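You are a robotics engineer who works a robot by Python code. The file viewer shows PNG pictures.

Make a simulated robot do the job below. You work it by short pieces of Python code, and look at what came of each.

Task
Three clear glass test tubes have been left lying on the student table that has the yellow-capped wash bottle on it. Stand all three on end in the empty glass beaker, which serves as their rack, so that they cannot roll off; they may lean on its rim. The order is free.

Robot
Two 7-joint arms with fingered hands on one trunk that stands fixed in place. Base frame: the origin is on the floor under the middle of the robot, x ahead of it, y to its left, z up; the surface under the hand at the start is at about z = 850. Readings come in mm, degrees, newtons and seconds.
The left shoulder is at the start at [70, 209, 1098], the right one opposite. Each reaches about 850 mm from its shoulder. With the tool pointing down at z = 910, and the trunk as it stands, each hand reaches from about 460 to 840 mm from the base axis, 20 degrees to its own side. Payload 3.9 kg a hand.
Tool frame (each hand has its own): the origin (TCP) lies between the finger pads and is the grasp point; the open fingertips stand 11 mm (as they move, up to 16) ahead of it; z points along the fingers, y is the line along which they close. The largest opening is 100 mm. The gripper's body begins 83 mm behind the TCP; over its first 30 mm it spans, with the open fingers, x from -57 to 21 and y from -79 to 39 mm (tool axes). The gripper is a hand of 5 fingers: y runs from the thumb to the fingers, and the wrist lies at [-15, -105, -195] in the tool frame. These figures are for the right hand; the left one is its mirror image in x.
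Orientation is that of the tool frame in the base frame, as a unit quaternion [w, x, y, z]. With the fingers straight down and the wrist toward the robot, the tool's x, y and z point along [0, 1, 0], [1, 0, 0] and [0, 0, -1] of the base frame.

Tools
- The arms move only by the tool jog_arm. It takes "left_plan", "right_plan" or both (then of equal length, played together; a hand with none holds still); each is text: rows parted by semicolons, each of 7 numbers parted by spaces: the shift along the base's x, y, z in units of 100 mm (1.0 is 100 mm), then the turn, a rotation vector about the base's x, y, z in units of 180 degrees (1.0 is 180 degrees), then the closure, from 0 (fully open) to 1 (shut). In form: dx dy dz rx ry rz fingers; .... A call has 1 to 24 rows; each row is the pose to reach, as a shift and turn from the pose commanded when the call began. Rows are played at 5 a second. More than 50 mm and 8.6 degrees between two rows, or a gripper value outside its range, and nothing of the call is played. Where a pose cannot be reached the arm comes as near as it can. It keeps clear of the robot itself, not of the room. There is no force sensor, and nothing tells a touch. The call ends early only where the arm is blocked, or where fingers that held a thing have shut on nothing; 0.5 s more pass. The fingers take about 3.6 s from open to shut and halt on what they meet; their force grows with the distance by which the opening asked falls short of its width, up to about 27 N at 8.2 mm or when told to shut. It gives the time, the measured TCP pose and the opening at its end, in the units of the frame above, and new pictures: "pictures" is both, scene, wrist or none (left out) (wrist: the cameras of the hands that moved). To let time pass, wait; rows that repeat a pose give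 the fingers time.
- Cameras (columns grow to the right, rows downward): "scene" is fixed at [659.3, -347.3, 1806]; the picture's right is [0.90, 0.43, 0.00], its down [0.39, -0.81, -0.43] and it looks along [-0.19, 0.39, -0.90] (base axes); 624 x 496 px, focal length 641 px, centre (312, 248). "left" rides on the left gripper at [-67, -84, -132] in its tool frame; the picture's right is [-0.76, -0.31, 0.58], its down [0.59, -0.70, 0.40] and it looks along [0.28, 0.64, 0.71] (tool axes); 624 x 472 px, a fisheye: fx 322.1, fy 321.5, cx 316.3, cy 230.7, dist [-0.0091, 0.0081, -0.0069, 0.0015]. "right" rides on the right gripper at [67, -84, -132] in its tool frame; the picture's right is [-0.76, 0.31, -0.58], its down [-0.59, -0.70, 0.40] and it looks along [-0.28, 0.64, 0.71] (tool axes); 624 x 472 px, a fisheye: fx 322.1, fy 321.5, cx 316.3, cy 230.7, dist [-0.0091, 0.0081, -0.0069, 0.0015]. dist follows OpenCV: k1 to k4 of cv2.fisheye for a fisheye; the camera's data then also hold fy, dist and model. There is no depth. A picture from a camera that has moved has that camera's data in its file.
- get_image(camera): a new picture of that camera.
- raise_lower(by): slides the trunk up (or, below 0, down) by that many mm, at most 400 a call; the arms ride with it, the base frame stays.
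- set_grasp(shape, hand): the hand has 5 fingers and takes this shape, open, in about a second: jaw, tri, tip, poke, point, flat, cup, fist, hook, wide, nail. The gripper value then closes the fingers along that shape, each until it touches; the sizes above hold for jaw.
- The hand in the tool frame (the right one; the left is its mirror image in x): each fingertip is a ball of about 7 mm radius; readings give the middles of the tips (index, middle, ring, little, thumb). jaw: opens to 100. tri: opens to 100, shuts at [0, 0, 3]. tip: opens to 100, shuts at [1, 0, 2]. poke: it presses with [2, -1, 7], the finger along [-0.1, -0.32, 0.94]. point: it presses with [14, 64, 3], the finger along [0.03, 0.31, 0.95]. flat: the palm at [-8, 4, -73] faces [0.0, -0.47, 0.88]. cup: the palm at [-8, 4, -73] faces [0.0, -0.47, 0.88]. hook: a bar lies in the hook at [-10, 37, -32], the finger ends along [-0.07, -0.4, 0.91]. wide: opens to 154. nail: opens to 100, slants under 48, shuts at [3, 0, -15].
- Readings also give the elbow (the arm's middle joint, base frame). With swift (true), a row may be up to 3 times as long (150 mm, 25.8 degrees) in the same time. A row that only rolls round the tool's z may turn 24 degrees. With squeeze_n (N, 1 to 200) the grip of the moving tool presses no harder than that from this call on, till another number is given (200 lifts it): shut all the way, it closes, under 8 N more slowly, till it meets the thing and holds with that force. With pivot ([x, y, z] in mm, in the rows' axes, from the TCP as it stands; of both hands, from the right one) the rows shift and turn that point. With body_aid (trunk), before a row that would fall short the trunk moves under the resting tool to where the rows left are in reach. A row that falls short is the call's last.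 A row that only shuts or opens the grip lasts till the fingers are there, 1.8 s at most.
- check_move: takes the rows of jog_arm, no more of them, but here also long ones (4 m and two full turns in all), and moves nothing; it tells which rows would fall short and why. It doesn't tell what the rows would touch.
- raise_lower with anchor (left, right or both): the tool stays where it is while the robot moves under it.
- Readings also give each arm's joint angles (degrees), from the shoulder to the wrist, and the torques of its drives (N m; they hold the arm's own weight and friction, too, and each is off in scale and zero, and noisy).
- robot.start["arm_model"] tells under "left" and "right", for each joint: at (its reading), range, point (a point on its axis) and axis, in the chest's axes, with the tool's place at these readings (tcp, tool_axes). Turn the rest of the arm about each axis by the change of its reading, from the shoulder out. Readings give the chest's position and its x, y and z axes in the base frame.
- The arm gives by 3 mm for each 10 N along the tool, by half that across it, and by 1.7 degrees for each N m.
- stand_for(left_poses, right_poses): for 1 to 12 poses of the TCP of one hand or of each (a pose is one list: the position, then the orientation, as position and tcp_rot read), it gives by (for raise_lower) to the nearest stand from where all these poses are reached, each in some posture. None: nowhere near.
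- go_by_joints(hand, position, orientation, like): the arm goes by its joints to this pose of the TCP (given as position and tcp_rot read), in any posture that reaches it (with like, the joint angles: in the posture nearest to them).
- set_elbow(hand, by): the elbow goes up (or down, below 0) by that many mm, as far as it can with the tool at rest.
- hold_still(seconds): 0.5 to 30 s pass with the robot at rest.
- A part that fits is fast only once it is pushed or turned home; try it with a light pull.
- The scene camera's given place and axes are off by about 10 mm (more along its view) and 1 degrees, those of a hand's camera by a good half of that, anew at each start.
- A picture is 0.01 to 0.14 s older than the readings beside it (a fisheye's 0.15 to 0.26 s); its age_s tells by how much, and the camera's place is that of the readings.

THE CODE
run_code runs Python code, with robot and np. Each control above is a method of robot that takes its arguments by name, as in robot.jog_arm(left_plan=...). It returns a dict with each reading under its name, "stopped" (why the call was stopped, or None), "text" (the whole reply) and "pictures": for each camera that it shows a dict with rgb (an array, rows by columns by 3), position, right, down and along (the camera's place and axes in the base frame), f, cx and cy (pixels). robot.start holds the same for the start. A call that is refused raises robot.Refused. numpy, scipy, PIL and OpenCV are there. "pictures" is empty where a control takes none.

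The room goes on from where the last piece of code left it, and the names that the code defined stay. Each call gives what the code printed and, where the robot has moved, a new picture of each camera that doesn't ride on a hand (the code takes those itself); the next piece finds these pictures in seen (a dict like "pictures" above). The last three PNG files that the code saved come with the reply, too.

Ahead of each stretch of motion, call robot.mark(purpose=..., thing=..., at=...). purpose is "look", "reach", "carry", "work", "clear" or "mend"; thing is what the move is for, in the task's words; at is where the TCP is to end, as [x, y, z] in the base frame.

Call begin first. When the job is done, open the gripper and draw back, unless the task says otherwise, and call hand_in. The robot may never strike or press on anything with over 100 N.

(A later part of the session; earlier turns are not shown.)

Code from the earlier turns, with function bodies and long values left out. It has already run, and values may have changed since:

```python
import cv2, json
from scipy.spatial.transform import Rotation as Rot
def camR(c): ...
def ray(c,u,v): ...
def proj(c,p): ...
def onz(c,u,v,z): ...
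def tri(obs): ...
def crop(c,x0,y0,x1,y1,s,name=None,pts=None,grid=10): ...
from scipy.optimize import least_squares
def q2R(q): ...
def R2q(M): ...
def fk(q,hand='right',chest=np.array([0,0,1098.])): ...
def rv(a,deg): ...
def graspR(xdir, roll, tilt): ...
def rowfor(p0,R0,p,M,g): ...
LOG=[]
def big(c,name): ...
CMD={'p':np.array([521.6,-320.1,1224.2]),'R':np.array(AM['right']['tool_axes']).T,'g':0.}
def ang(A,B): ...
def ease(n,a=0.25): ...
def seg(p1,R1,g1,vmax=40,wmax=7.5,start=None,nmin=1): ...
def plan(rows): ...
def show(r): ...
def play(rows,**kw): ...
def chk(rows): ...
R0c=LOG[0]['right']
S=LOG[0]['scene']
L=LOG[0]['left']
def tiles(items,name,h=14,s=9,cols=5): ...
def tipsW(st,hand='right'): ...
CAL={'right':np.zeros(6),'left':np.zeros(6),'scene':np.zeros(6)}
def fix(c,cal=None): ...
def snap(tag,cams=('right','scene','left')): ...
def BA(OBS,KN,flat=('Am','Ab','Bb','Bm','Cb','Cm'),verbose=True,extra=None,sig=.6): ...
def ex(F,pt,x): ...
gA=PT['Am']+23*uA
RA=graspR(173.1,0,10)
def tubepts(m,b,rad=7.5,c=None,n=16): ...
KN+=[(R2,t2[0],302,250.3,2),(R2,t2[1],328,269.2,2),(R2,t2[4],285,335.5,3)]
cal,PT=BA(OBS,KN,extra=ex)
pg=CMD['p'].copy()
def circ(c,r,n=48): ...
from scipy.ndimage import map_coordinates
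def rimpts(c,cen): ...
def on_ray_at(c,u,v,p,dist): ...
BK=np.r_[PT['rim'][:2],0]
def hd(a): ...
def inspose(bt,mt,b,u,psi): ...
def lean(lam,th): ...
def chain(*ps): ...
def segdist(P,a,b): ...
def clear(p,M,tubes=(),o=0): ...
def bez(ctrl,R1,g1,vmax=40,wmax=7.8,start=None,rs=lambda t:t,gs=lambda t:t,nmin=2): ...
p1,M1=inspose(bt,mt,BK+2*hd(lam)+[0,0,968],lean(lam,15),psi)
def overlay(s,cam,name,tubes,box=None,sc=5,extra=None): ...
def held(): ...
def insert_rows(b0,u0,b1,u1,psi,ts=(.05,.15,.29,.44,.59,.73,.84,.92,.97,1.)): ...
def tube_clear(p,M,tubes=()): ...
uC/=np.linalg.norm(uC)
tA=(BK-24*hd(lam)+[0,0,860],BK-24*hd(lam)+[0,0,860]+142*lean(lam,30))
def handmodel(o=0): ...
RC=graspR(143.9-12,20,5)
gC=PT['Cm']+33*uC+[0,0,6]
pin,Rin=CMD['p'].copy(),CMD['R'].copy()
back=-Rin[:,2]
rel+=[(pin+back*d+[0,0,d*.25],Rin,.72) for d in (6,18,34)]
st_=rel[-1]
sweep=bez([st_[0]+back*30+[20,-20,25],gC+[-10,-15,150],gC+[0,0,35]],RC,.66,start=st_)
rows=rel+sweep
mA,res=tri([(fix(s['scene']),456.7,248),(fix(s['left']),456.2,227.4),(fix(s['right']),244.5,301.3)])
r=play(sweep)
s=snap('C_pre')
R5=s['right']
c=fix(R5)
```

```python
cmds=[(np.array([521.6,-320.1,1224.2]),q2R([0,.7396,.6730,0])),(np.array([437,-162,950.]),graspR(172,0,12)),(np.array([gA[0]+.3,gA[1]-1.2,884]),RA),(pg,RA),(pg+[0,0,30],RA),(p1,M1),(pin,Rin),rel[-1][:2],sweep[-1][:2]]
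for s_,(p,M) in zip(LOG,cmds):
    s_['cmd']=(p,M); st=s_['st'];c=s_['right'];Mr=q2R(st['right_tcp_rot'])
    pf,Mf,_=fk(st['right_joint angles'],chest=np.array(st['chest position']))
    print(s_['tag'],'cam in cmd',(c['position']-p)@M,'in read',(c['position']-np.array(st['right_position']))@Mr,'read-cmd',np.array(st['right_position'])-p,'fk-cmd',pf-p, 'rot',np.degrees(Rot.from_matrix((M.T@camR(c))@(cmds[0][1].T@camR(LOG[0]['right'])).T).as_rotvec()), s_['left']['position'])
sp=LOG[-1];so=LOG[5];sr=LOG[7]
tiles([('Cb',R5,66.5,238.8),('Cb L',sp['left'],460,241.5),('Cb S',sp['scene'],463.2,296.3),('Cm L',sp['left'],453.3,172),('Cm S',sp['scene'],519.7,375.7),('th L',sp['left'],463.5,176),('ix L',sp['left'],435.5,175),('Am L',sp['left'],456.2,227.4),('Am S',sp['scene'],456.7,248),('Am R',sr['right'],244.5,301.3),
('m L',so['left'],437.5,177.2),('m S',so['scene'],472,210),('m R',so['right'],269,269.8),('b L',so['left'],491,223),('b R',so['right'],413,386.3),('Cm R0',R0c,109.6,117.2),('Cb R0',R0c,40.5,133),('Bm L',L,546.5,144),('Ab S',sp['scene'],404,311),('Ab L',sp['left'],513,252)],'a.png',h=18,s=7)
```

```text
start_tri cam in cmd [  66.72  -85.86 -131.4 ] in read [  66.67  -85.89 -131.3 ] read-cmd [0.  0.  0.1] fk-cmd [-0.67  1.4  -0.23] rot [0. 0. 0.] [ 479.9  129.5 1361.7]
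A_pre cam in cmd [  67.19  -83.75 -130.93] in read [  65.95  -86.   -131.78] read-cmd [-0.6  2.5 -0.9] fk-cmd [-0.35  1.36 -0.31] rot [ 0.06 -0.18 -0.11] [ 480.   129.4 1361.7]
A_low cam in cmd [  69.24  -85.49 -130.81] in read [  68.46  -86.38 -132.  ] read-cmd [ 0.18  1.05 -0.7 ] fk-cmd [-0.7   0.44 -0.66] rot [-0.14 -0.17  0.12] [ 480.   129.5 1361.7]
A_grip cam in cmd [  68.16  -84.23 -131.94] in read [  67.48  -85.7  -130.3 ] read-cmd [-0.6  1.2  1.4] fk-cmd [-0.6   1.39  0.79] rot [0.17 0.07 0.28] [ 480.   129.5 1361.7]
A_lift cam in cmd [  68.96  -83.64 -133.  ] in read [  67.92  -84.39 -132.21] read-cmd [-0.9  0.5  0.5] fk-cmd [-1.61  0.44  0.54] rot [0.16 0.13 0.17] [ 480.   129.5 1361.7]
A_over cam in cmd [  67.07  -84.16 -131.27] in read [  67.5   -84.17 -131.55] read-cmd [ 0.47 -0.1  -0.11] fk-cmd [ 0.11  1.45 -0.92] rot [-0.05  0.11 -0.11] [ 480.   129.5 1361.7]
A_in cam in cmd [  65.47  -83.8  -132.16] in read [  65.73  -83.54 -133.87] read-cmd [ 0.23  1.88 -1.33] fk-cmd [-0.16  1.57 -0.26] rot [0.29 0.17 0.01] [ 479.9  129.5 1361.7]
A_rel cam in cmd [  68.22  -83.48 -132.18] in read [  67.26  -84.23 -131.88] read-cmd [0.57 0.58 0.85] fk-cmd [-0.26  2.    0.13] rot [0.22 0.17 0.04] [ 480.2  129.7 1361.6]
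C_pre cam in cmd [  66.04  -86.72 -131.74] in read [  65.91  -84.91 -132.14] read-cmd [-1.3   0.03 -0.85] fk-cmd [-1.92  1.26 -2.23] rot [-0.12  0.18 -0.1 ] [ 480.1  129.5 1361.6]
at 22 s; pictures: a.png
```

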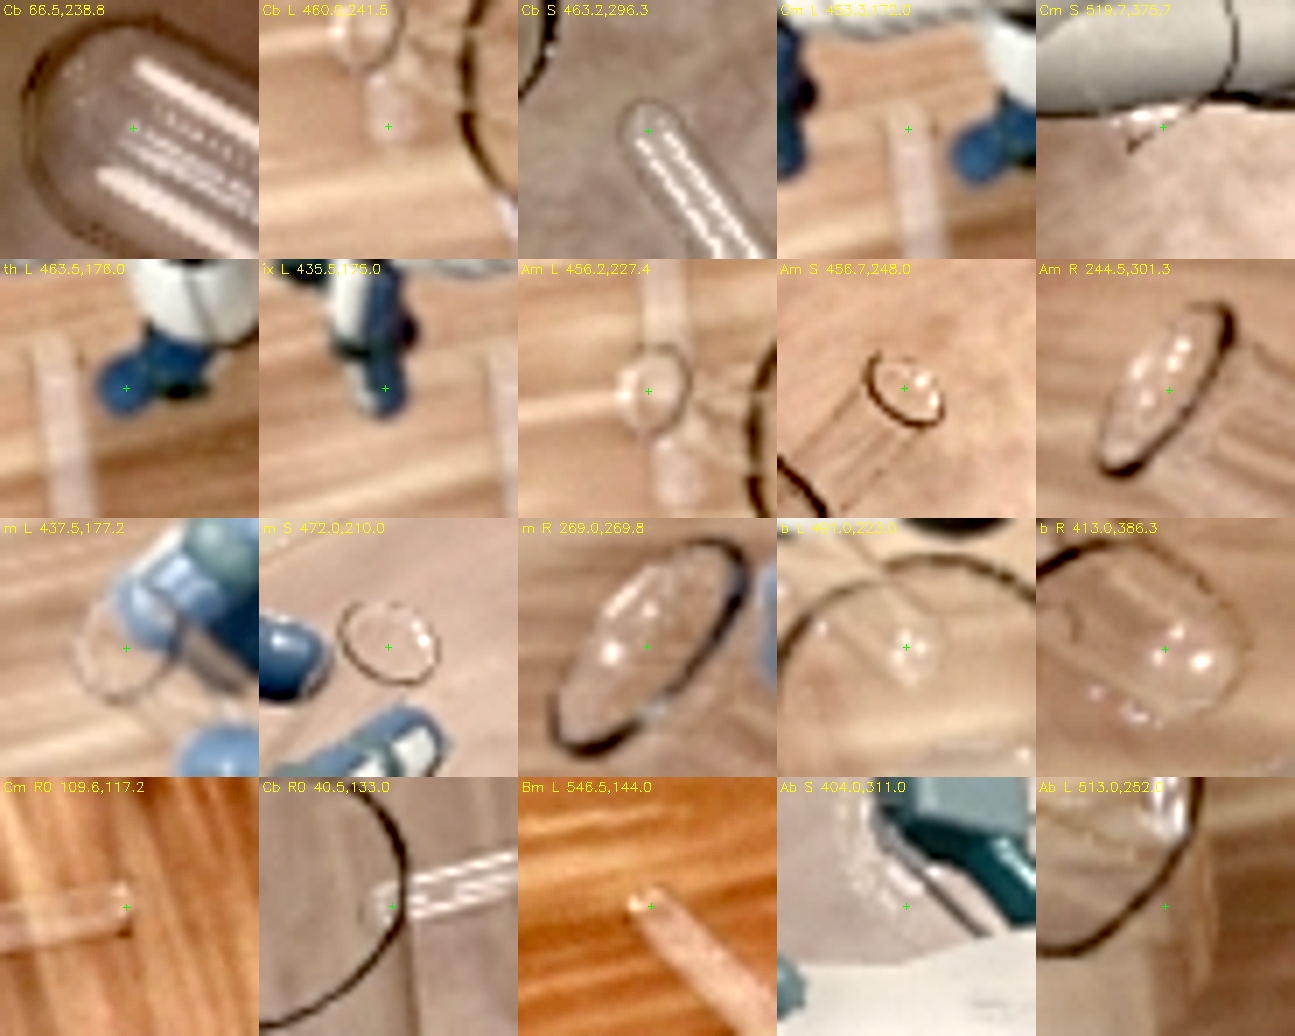

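```python
CAMP=np.array([67.,-84.5,-132]); CAMR=Rot.from_matrix([s_['cmd'][1].T@camR(s_['right']) for s_ in LOG]).mean().as_matrix()
def meanpose(s_):
    st=s_['st'];c=s_['right'];Mc=camR(c)@CAMR.T
    M=Rot.from_matrix([s_['cmd'][1],q2R(st['right_tcp_rot']),Mc]).mean().as_matrix()
    return (s_['cmd'][0]+np.array(st['right_position'])+c['position']-M@CAMP)/3,M
def rcam(s_,e=np.zeros(6),cal=None):
    p,M=s_['mean']; p=p+e[:3]; M=Rot.from_rotvec(np.radians(e[3:])).as_matrix()@M
    c=dict(s_['right']); c['position']=p+M@CAMP; c['right'],c['down'],c['along']=(M@CAMR).T
    return fix(c,cal),p,M
for s_ in LOG: s_['mean']=meanpose(s_)
def rimdet(c,f,angs,lo=30,hi=39):
    g=cv2.GaussianBlur(c['rgb'].astype(float).mean(2),(0,0),.7); out=[]; rs=np.arange(lo,hi,.1)
    for a in angs:
        uv=proj(f,PT['rim']+rs[:,None]*hd(a)); v=map_coordinates(g,[uv[:,1],uv[:,0]],order=3,mode='nearest'); i=v.argmin()
        if 3<i<len(rs)-4 and uv[i,0]>2 and v[i]<.8*np.median(v): out.append(uv[i])
    return np.array(out)
angs=[a for a in range(0,360,20) if abs(a-150)>25]
RIM={'S':rimdet(S,fix(S),angs),'L':rimdet(L,fix(L),angs),0:rimdet(R0c,fix(R0c),angs),5:rimdet(so['right'],fix(so['right']),[a for a in angs if not 20<a<80]),8:np.array([[17,59],[29,77],[39,105],[40.5,130],[36,155],[25,178],[12,197]])}
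print({k:len(v) for k,v in RIM.items()})
O2={'Am':[('S',222,359.7),(0,48.5,357.8),(1,194.8,307.6),(2,242.8,276.8)],
'Ab':[('S',307.7,414.5),(0,104.3,278.7),('L',618.2,190.5)],
'Bb':[('S',326,392),(0,86.7,257.8),('L',600.5,203)],
'Bm':[('S',416.3,452),(0,147.4,196.4),('L',546.2,143.6),(1,412,405.3),(2,465.6,400.6)],
'Cc':[('S',463.2,296.2),(0,40.3,133),('L',460,241.2),(8,66.7,239.2)],
'Cm':[('S',519.7,375.7),(0,109.3,117.2),('L',453.3,171)],
'b1':[('S',167.2,247.3),(1,26,129.5),(2,34,123.8)],'b2':[('S',234.1,287.5),(1,70.3,178.3),('L',552.1,448.1),(2,79.6,174)],'b3':[(1,54.2,253.6),('L',588.3,389.8)],
'seam':[(1,148.7,169.5),('L',474.4,441.5)],
'A2':[('L',456.4,227.2),('S',456.7,248),(7,244.1,301.3)],
'mo':[('L',437.5,177.4),('S',472,209),(5,269,269.8)],'bo':[('L',491,222.8),(5,413,386)]}
TIP=[(0,0,0,326.1,208.2,1.5),(0,0,1,344.6,227.5,1.5),(0,0,4,254.7,407,4),(1,1,0,304.6,248.2,1.5),(1,1,1,330,266.7,1.5),(1,1,4,281.3,345,3),(2,2,0,302,250.3,1.5),(2,2,1,328,269.2,1.5),(2,2,4,285,335.5,3),(8,8,0,302,250,1.5),(8,8,1,327.8,269,1.5),(8,8,4,282,339.5,3),
('S',1,4,213.7,358.6,1.5),('S',0,0,242.9,478.2,2.5),('L',8,4,463.3,175.8,.8),('L',8,0,435.3,176,1),('S',7,4,424,246.3,.8),('L',7,4,489.8,233,1.2),('L',7,0,479.3,199.5,1),('S',6,4,439.7,251.3,.8)]
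EDG=[(8,100,240.5,1),(8,100,276.5,-1),(8,180,284,1),(8,180,315,-1),(8,255,319,1),(8,255,342.7,-1),(8,140,263.5,1),(8,140,297,-1),(8,220,302.5,1),(8,220,331.5,-1)]
def BA2(verbose=True):
    names=list(O2); nv=len(LOG)
    cams0={'S':fix(S),'L':fix(L),**{i:rcam(s_)[0] for i,s_ in enumerate(LOG)}}
    x0=np.r_[np.concatenate([CAL[k] for k in ('right','left','scene')]),PT['rim'],34.3,858.5,np.concatenate([tri([(cams0[c],u,v) for c,u,v in O2[n]])[0] for n in names]),np.zeros(6*nv)]
    k0=23+3*len(names)
    def f(x,rep=False):
        cal={'right':x[:6],'left':x[6:12],'scene':x[12:18]}; pt={n:x[23+3*i:26+3*i] for i,n in enumerate(names)}; E=x[k0:].reshape(nv,6)
        V=[rcam(s_,E[i],cal) for i,s_ in enumerate(LOG)]; C={'S':fix(S,cal),'L':fix(L,cal),**{i:v[0] for i,v in enumerate(V)}}; R_={}
        for n in names: R_[n]=np.concatenate([(proj(C[c],pt[n])[0]-[u,v])/.5 for c,u,v in O2[n]])
        R_['tips']=np.concatenate([(proj(C[c],V[i][1]+V[i][2]@LOG[i]['st']['right_fingertips'][k])[0]-[u,v])/sg for c,i,k,u,v,sg in TIP])
        R_['ltips']=np.concatenate([(proj(C['L' if c is L else 'S'],p)[0]-[u,v])/sg for c,p,u,v,sg in KN[6:11]])
        for k,uv in RIM.items(): R_['rim%s'%k]=np.array([(np.linalg.norm(onz(C[k],u,v,x[20])-x[18:21])-x[21])/(.4 if k in(5,8) else .8) for u,v in uv])
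        ee=[]
        for c,u,v,sg in EDG:
            o,d=ray(C[c],u,v); n=np.cross(d,pt['Cc']-pt['Cm']); n/=np.linalg.norm(n); ee.append((abs((pt['Cm']-o)@n)-7.5)/.5)
        R_['edge']=np.array(ee)
        rad=lambda n:np.hypot(*pt[n][:2])
        R_['pri']=np.array([(pt[n][2]-x[22]-(0.6 if n[1]=='m' else -.6))/.4 for n in ('Am','Ab','Bb','Bm','Cc','Cm')]+[(pt['b1'][2]-pt['b2'][2])/.5,(pt['b3'][2]-pt['b2'][2])/.5,pt['seam'][2],rad('b1')-rad('b2'),rad('b3')-rad('b2'),np.linalg.norm(pt['b3']-pt['b2'])-rad('b2'),np.linalg.norm(pt['b1']-pt['b2'])-rad('b2')])
        R_['cal']=x[:18]/np.array([6,6,10]+[.6]*3+[6,6,10]+[.6]*3+[10,10,20]+[1]*3); R_['E']=(E/[.6,.6,.6,.1,.1,.1]).ravel()
        if rep: return R_,cal,pt,E
        return np.concatenate(list(R_.values()))
    o=least_squares(f,x0,loss='soft_l1',f_scale=1.5,x_scale='jac',max_nfev=15); R_,cal,pt,E=f(o.x,True); sd=np.sqrt(np.diag(np.linalg.inv(o.jac.T@o.jac)))
    print('cost',o.cost,cal,'rim,r,z',o.x[18:23],sd[18:23])
    for k,v in R_.items(): print(k,pt.get(k,''),v.round(1))
    pt['rim']=o.x[18:21]
    return cal,pt,E
cal2,PT2,E2=BA2()
```

```text
{'S': 13, 'L': 11, 0: 9, 5: 14, 8: 7}
cost 82.86027442096395 {'right': array([ 6.31,  3.26, 14.83,  0.58, -0.15,  0.06]), 'left': array([-1.71, -1.63,  1.97, -0.32,  0.07,  0.24]), 'scene': array([-1.44,  8.08, 26.65,  0.07, -0.06,  0.21])} rim,r,z [647.14  47.5  941.63  34.27 857.15] [0.55 0.54 0.82 0.13 0.87]
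Am [ 423.09 -165.83  857.65] [-0.3  0.1  0.2  0.2  0.1  0.3  0.1 -0.4]
Ab [ 571.07 -183.71  856.58] [-0.4 -0.1  0.8 -0.5 -0.   0.7]
Bb [ 581.96 -142.73  856.5 ] [ 1.1 -0.7  0.2  0.6  0.7 -0.4]
Bm [ 729.69 -165.85  858.15] [ 1.  -0.1 -1.8 -0.4 -0.2  0.5 -1.   0.5 -0.5  1. ]
Cc [710.92  78.8  856.24] [-0.8  2.1  1.1  0.1  2.6 -0.3 -0.1 -0.9]
Cm [826.52  -2.18 857.79] [ 0.4 -0.2  0.5 -0.9 -0.2  1.1]
b1 [-95.68 224.08  49.31] [ 0.1  0.   0.1 -0.1 -0.2 -0. ]
b2 [146.26 194.91  49.31] [-0.5 -0.3  0.2  0.2 -0.3 -0.9  0.1 -0. ]
b3 [241.9  -29.46  49.31] [-0.2 -0.2 -0.4 -0. ]
seam [347.65 437.05  -0.12] [ 0.5 -0.5  0.6 -0.2]
A2 [671.7   84.02 986.18] [ 0.4 -0.6  0.3  0.2 -0.3  0.3]
mo [ 667.93   75.92 1105.09] [-0.6 -5.2 -1.   0.9 -0.4  0.7]
bo [647.86  45.76 974.57] [ 0.2  0.2 -0.1 -0.2]
tips  [-0.7 -0.6 -0.3  0.6  0.7 -0.1 -0.2 -0.  -1.3 -1.   0.1 -0.5  0.5  0.3  0.7 -0.3 -0.2  2.   0.8  0.7  0.5  1.1  0.7  0.8 -0.8  0.4 -0.9 -0.7 -0.2  0.7 -0.3
  0.8 -0.   0.  -0.5 -0.9  0.2 -0.   0.2  0.7]
ltips  [-0.2  0.5  0.4  0.2  0.   0.3 -0.1  0.1  0.1 -0.5]
rimS  [-0.3 -1.  -0.7 -0.2  0.2  0.2  0.1 -0.9 -0.7  0.7  0.4  0.6  0.3]
rimL  [ 0.7 -0.3 -0.4 -0.9 -1.  -0.1 -0.2 -0.2 -0.4 -0.1  0.5]
rim0  [ 1.2  0.   0.3 -0.3 -0.6  0.2  1.2 -0.2  0.2]
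rim5  [13.7 -0.8  0.3 -0.9  0.7  0.9  1.   0.5  0.1 -1.3 -3.3 -1.8  0.2  1.1]
rim8  [ 1.2 -0.4 -0.9 -0.4  0.4  0.3  0.2]
edge  [-0.4  0.1 -0.7 -0.7 -1.1 -3.7 -0.9 -0.  -0.1 -1.2]
pri  [-0.2  0.1 -0.1  1.  -0.8  0.1 -0.   0.  -0.1 -0.   0.   0.2  0. ]
cal  [ 1.1  0.5  1.5  1.  -0.2  0.1 -0.3 -0.3  0.2 -0.5  0.1  0.4 -0.1  0.8  1.3  0.1 -0.1  0.2]
E  [-0.3 -0.1 -0.3 -0.5  0.2  1.4  0.3 -0.5 -0.6  0.6  0.7 -0.6 -0.2 -0.  -0.1  0.   0.5 -0.8 -0.  -0.  -0.  -0.  -0.   0.   0.   0.  -0.  -0.  -0.  -0.   1.
 -2.  -0.2 -2.8 -0.6  0.3 -0.2  0.3  0.1  0.   0.  -0.  -0.7  1.1 -0.2  0.   0.   0.1 -0.1  1.7  2.4  0.4  0.4 -0.8]
at 22 s; pictures: none, as the robot has not moved
```

```python
CAL.update(cal2); PT.update(PT2); BK=np.r_[PT['rim'][:2],0]; ZR=943.
uC=PT['Cc']-PT['Cm'];uC/=np.linalg.norm(uC); nC=np.array([uC[1],-uC[0],0]); print(np.degrees(np.arctan2(uC[1],uC[0])),nC)
RC=graspR(132.5,19,5); ax=PT['Cm']+32*uC; gC=ax-2.2*nC; gC[2]=863.3
tA=(BK-24*hd(56)+[0,0,859],PT['A2'])
print(ax,gC,np.linalg.norm(gC+RC@[-15,-105,-195]-[69.5,-208.7,1097.5]),clear(gC,RC,[tA]))
for y,dz in ((19.5,2.2),(13.4,0)):
    T=gC+[0,0,dz]+np.array([[8.8,y,4],[-9,y,4],[0,-y,3]])@RC.T-ax; print(np.c_[T@uC,T@nC,T[:,2]])
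print('true-cmd',LOG[-1]['mean'][0]+E2[-1,:3]-CMD['p'])
rows=seg(gC+[0,0,2.4],RC,.75,vmax=9); print(len(rows),chk(rows+[(gC,RC,.8)]))
```

```text
144.98979162504074 [0.57 0.82 0.  ]
[800.32  16.18 857.44] [799.05  14.38 863.3 ] 624.321149580304 {'index': [102, 6, 120], 'middle': [118, 7, 137], 'ring': [113, 36, 140], 'little': [119, 45, 146], 'thumb': [66, -2, 94], 'palm': [62, 68, 93], 'cam': [18, 98, 57]}
[[  3.79  19.13   9.92]
 [-13.43  14.8   11.38]
 [  3.53 -19.31  -1.11]]
[[  5.08  13.5    5.73]
 [-12.14   9.17   7.2 ]
 [  2.29 -13.68  -1.33]]
true-cmd [-0.79  0.52  0.88]
5 True
at 22 s; pictures: scene
```

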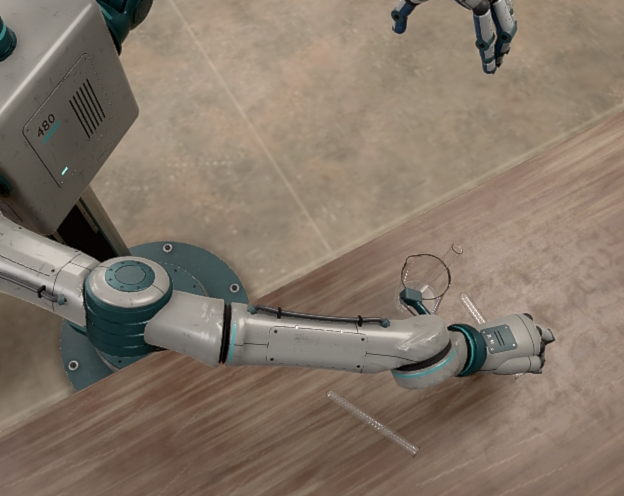

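```python
_snap=snap
def snap(tag):
    s=_snap(tag); s['cmd']=(CMD['p'].copy(),CMD['R'].copy()); s['mean']=meanpose(s); return s
r=play(rows); s=snap('C_down'); R6=s['right']; big(R6,'a.png')
c,p,M=rcam(s); tp=p+np.array(r['right_fingertips'])@M.T
crop(R6,150,150,400,400,5,'b.png',pts=proj(c,np.vstack([tubepts(PT['Cm'],PT['Cc'],7.5,c),PT['Cm'],tp])));
crop(s['left'],410,110,570,290,6,'c.png',pts=proj(fix(L),tp)); print(tp)
```

```text
t 23.4 stopped None pos [798.6, 14.9, 869.5] err [-0.45  0.52  3.8 ] roterr [ 0.08 -0.2   0.04]
  right_grip_width 24.0
  right_fingertips [[8.8, 19.9, 3.8], [-8.6, 19.7, 3.4], [-24.1, -16.9, -41.1], [-33.1, -16.0, -49.6], [0.1, -19.9, 3.6]]
  right_joint angles [88.7, 1.0, 62.3, 24.4, -24.7, -30.5, -37.1]
  right_joint torques [16.23, -1.09, 4.7, -3.38, -0.09, 0.51, -0.12]
  right_elbow [358.8, -187.9, 1078.6]
  chest position [-1.4, -0.6, 1099.1]
[[808.26  34.13 870.27]
 [819.35  20.83 872.02]
 [790.65 -21.15 903.23]
 [794.6  -28.68 912.27]
 [786.15   2.12 858.16]]
at 23 s; pictures: scene, a.png, b.png, c.png
```

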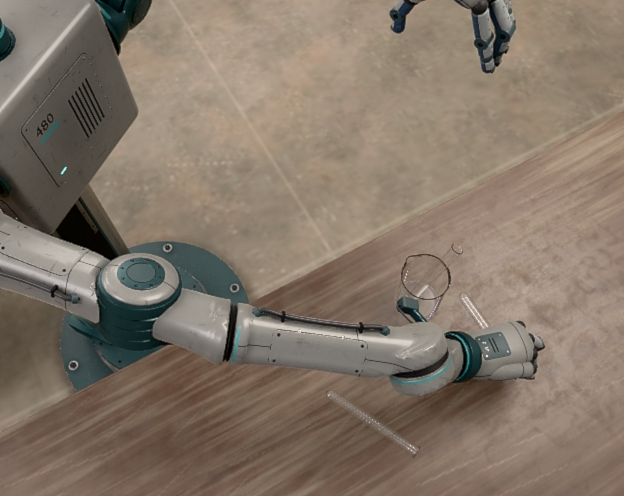

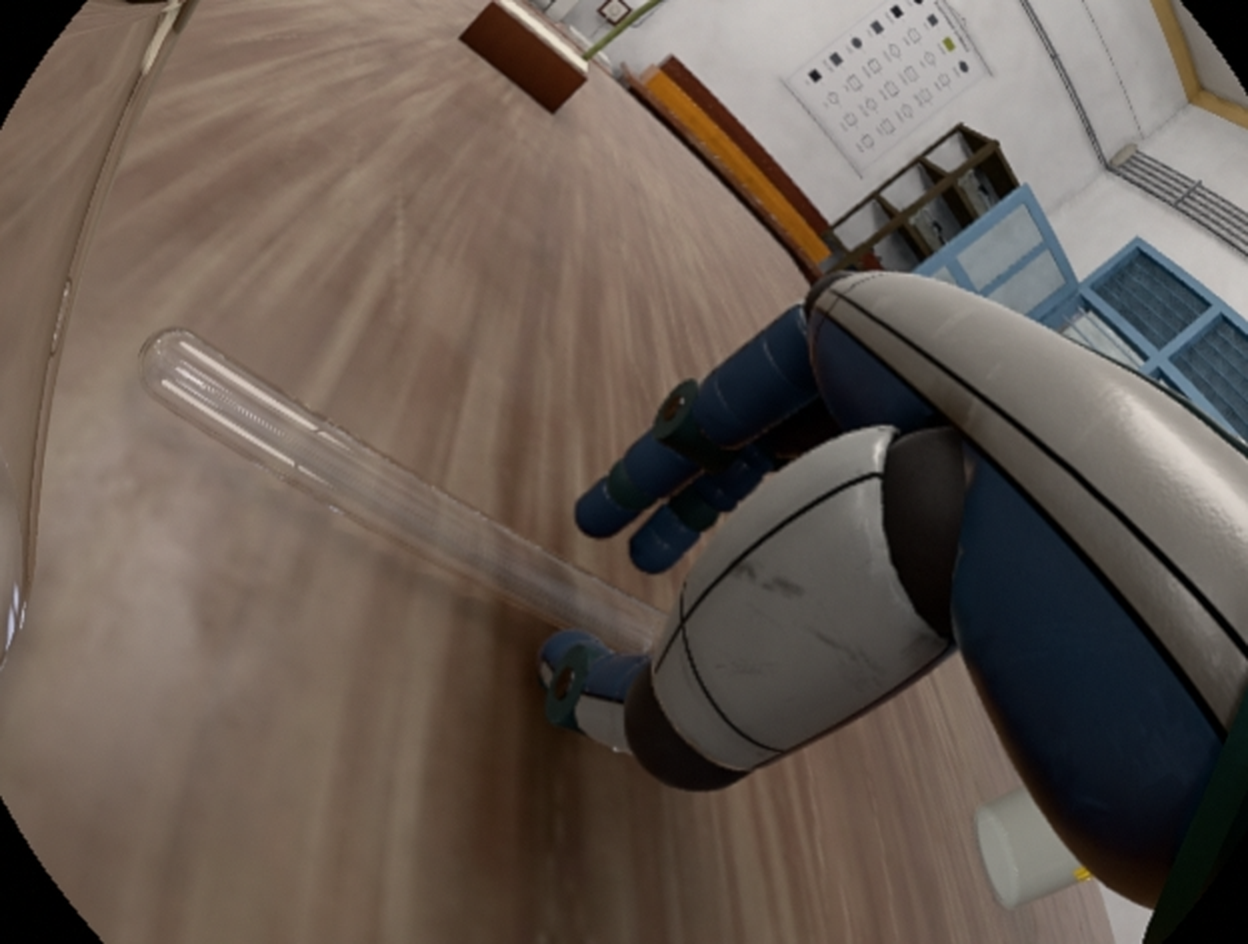

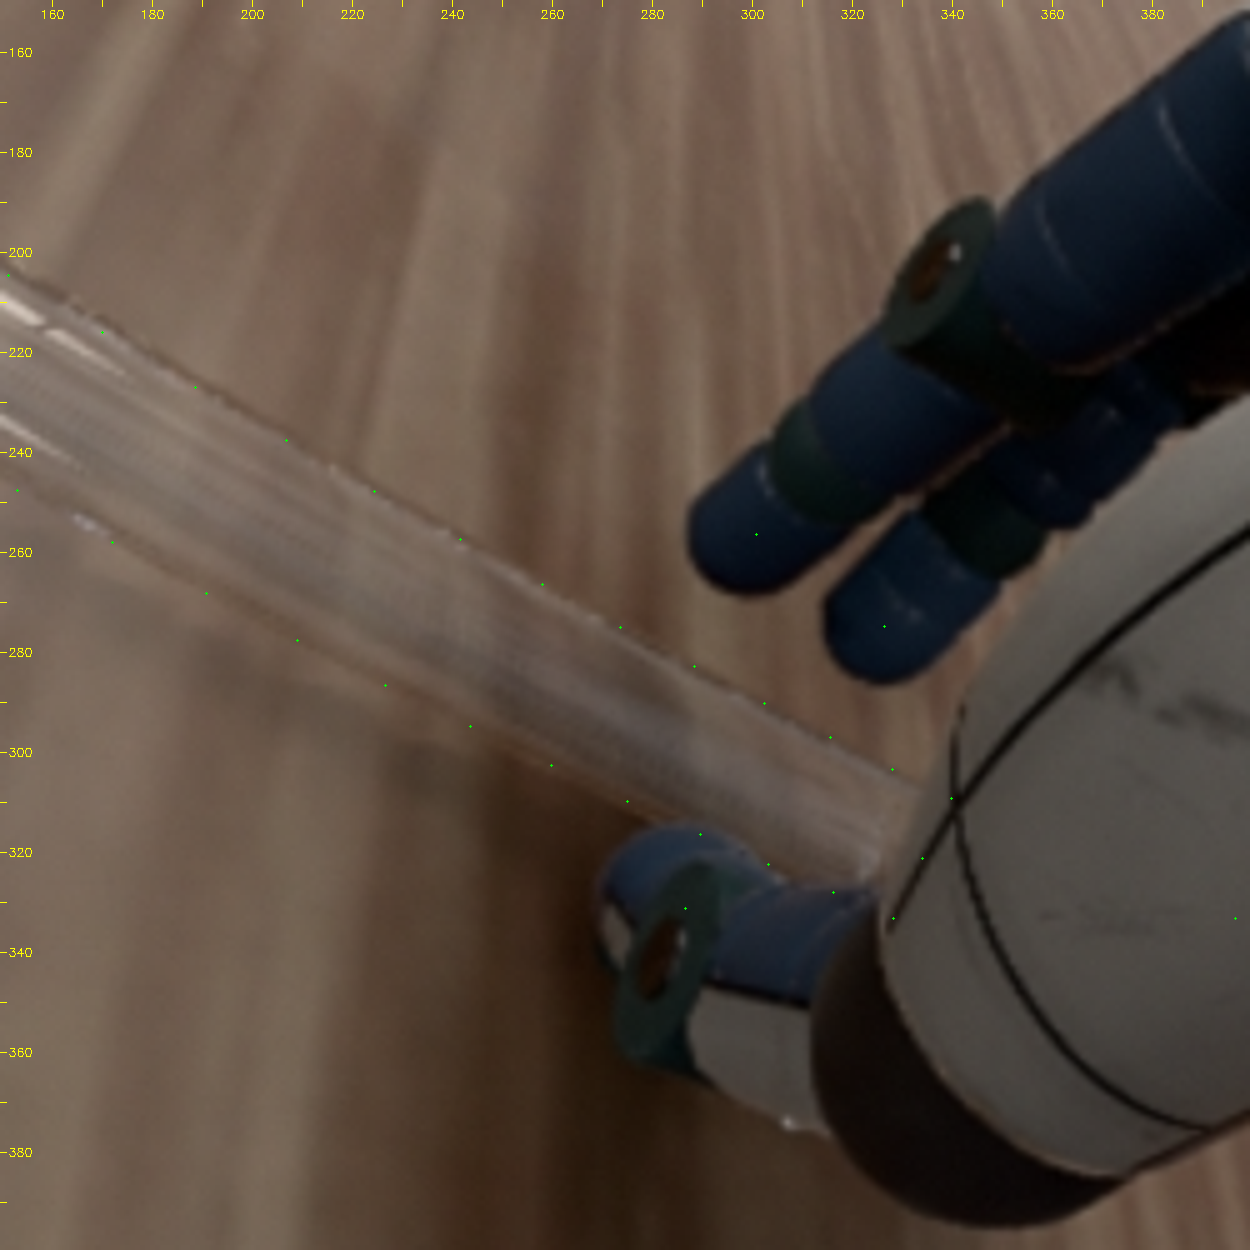

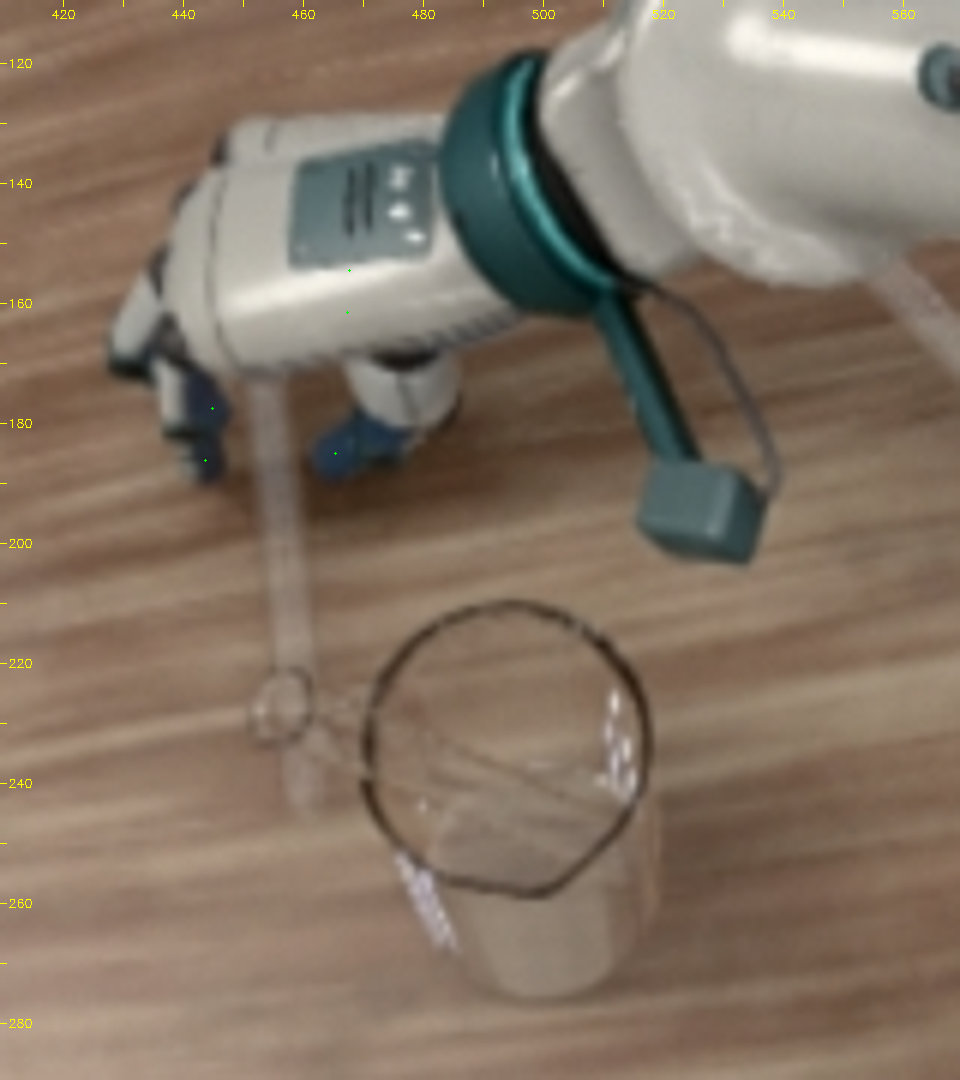

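```python
pd=CMD['p'].copy()
rows=[(pd+[0,0,-.8],RC,.79),(pd+[0,0,-1.8],RC,.83),(pd+[0,0,-1.8],RC,1.)]
r=play(rows,squeeze_n=8); s=snap('C_grip'); R7=s['right']; big(R7,'a.png')
c,p,M=rcam(s); tp=p+np.array(r['right_fingertips'])@M.T
crop(R7,150,150,400,400,5,'b.png',pts=proj(c,tp));
crop(s['left'],410,110,570,290,6,'c.png',pts=proj(fix(L),tp)); print(tp)
```

```text
t 24.7 stopped None pos [798.7, 14.9, 864.8] err [-0.35  0.52  0.9 ] roterr [ 0.08 -0.2   0.04]
  right_grip_width 17.0
  right_fingertips [[10.2, 11.3, 2.4], [-7.6, 13.3, 3.1], [-23.1, -18.6, -50.5], [-31.2, -16.5, -57.9], [0.4, -12.4, 0.8]]
  right_joint angles [88.4, 1.1, 62.4, 24.6, -24.7, -30.1, -37.5]
  right_joint torques [17.18, -0.1, 4.77, -3.6, -0.07, 0.29, -0.11]
  right_elbow [358.2, -188.1, 1075.5]
  chest position [-2.0, -0.7, 1098.4]
[[801.15  29.54 864.78]
 [814.36  17.52 866.26]
 [786.2  -22.87 907.57]
 [790.72 -28.78 915.9 ]
 [790.56   6.76 859.35]]
at 25 s; pictures: scene, a.png, b.png, c.png
```

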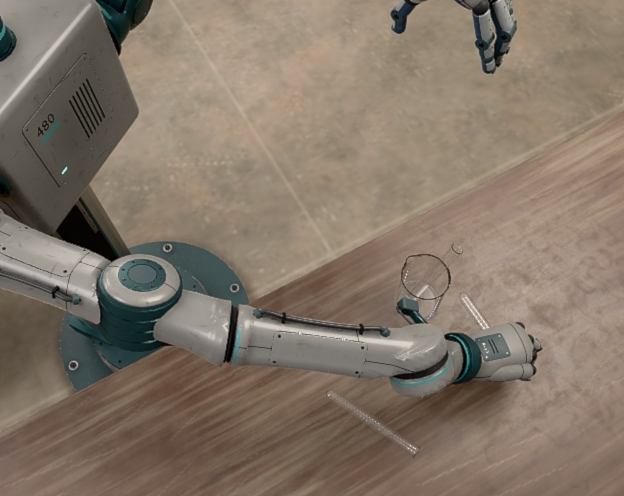

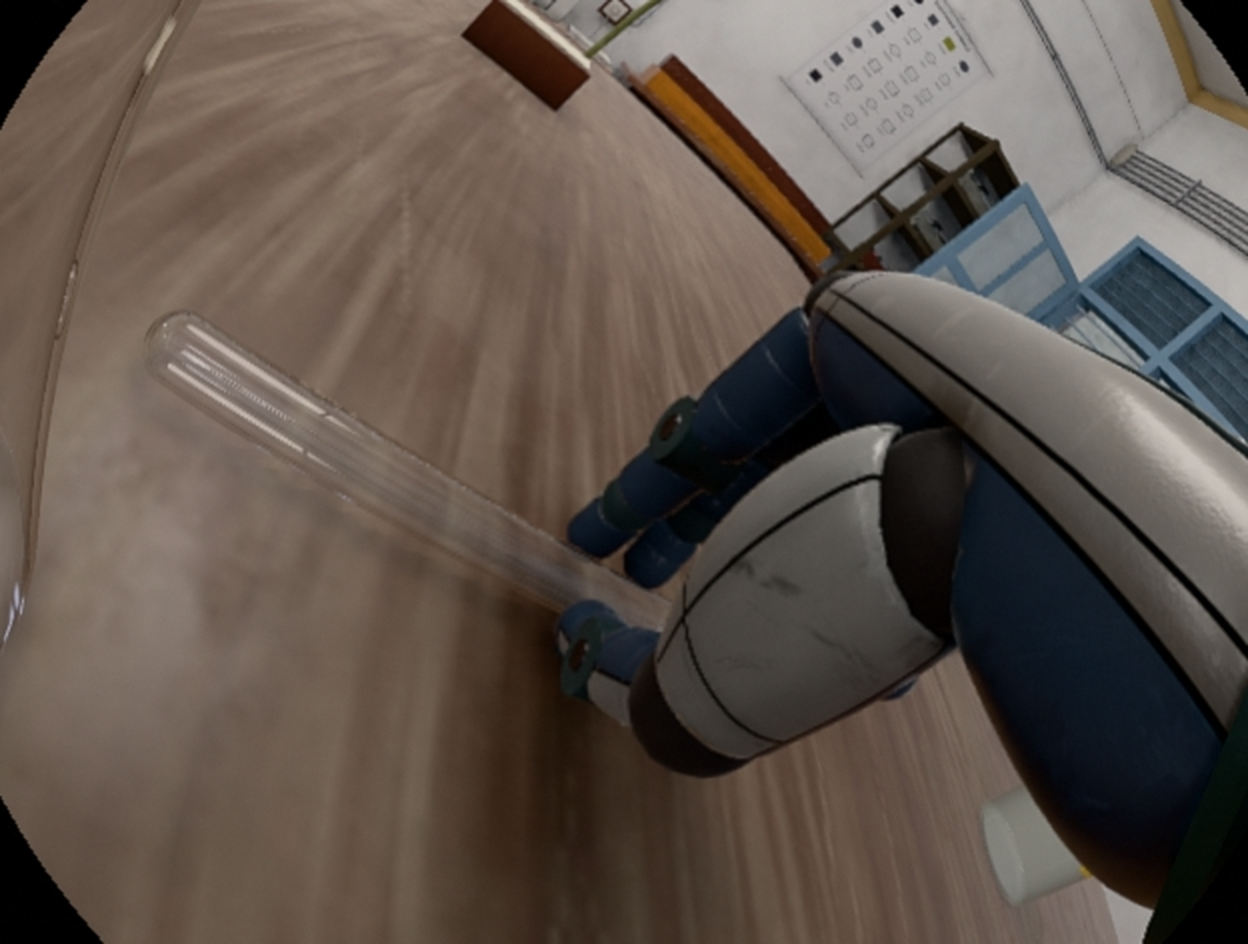

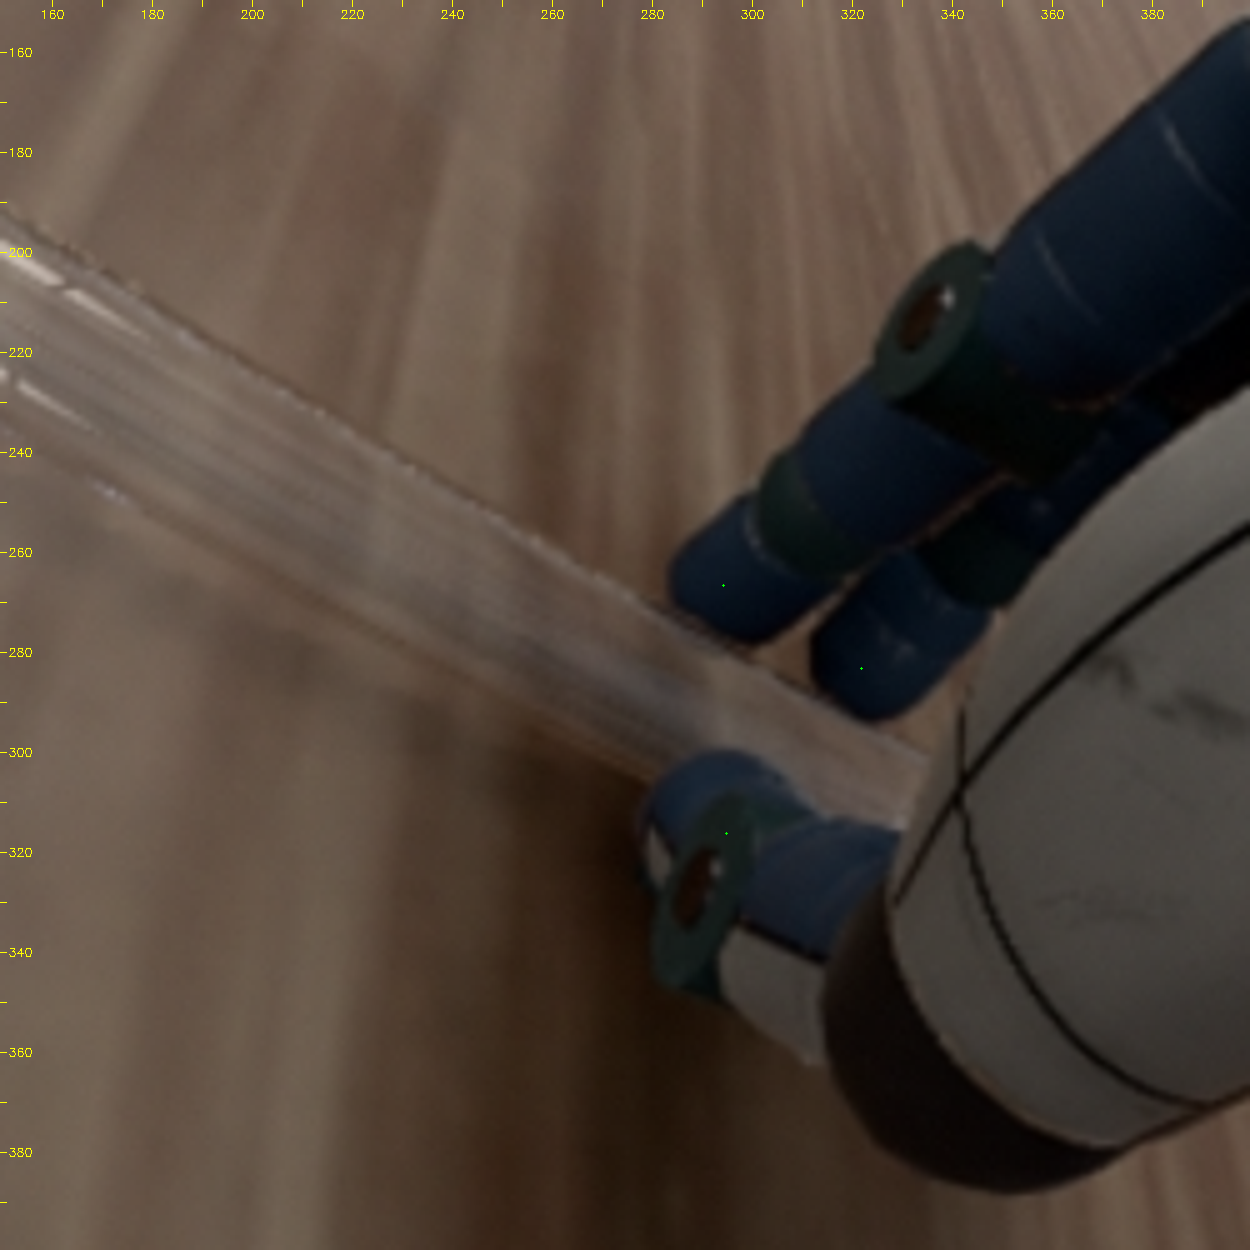

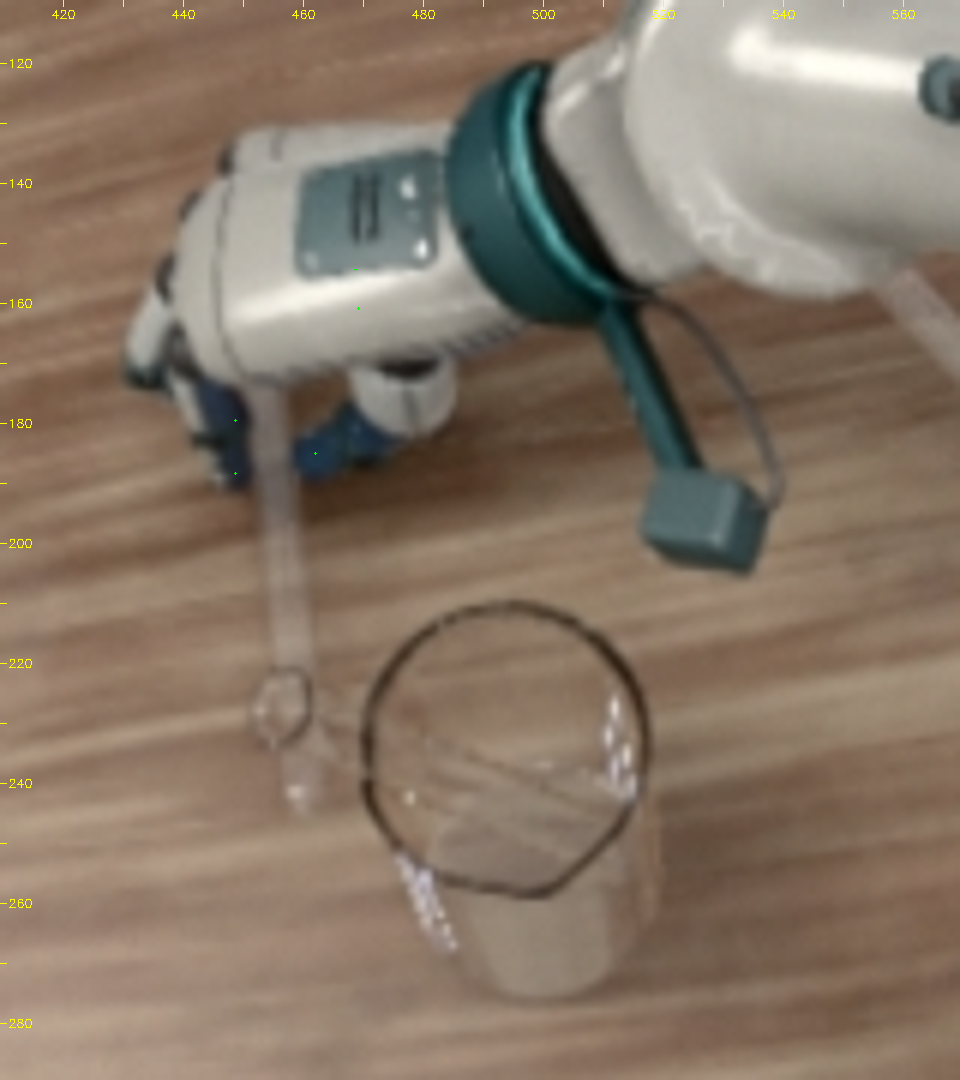

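```python
robot.mark(purpose='carry',thing='far test tube, to the beaker',at=[665,45,968])
pg=CMD['p'].copy()
rows=[(pg+[0,-h*.15,h],RC,1.) for h in (4,9,15,22)]
r=play(rows); s=snap('C_lift'); R8=s['right']; big(R8,'a.png')
c,p,M=rcam(s); tp=p+np.array(r['right_fingertips'])@M.T
crop(R8,150,150,400,400,5,'b.png',pts=proj(c,tp));
crop(s['left'],410,110,570,290,6,'c.png',pts=proj(fix(L),tp)); print(tp)
```

```text
t 25.9 stopped None pos [799.7, 12.0, 885.7] err [ 0.65  0.92 -0.2 ] roterr [-0.08 -0.    0.03]
  right_grip_width 15.5
  right_fingertips [[8.9, 11.5, 3.4], [-8.9, 13.3, 3.7], [-23.1, -18.6, -50.5], [-32.3, -16.5, -57.2], [0.6, -11.8, 1.8]]
  right_joint angles [91.6, 2.8, 60.7, 28.2, -25.0, -30.3, -34.7]
  right_joint torques [19.88, 0.23, 5.9, -4.34, -0.02, 0.93, -0.07]
  right_elbow [357.4, -195.8, 1093.4]
  chest position [-1.7, -0.6, 1098.4]
[[802.5   25.93 885.45]
 [815.46  13.72 887.23]
 [786.32 -25.75 929.06]
 [791.78 -32.37 936.82]
 [791.21   4.54 880.05]]
at 26 s; pictures: scene, a.png, b.png, c.png
```

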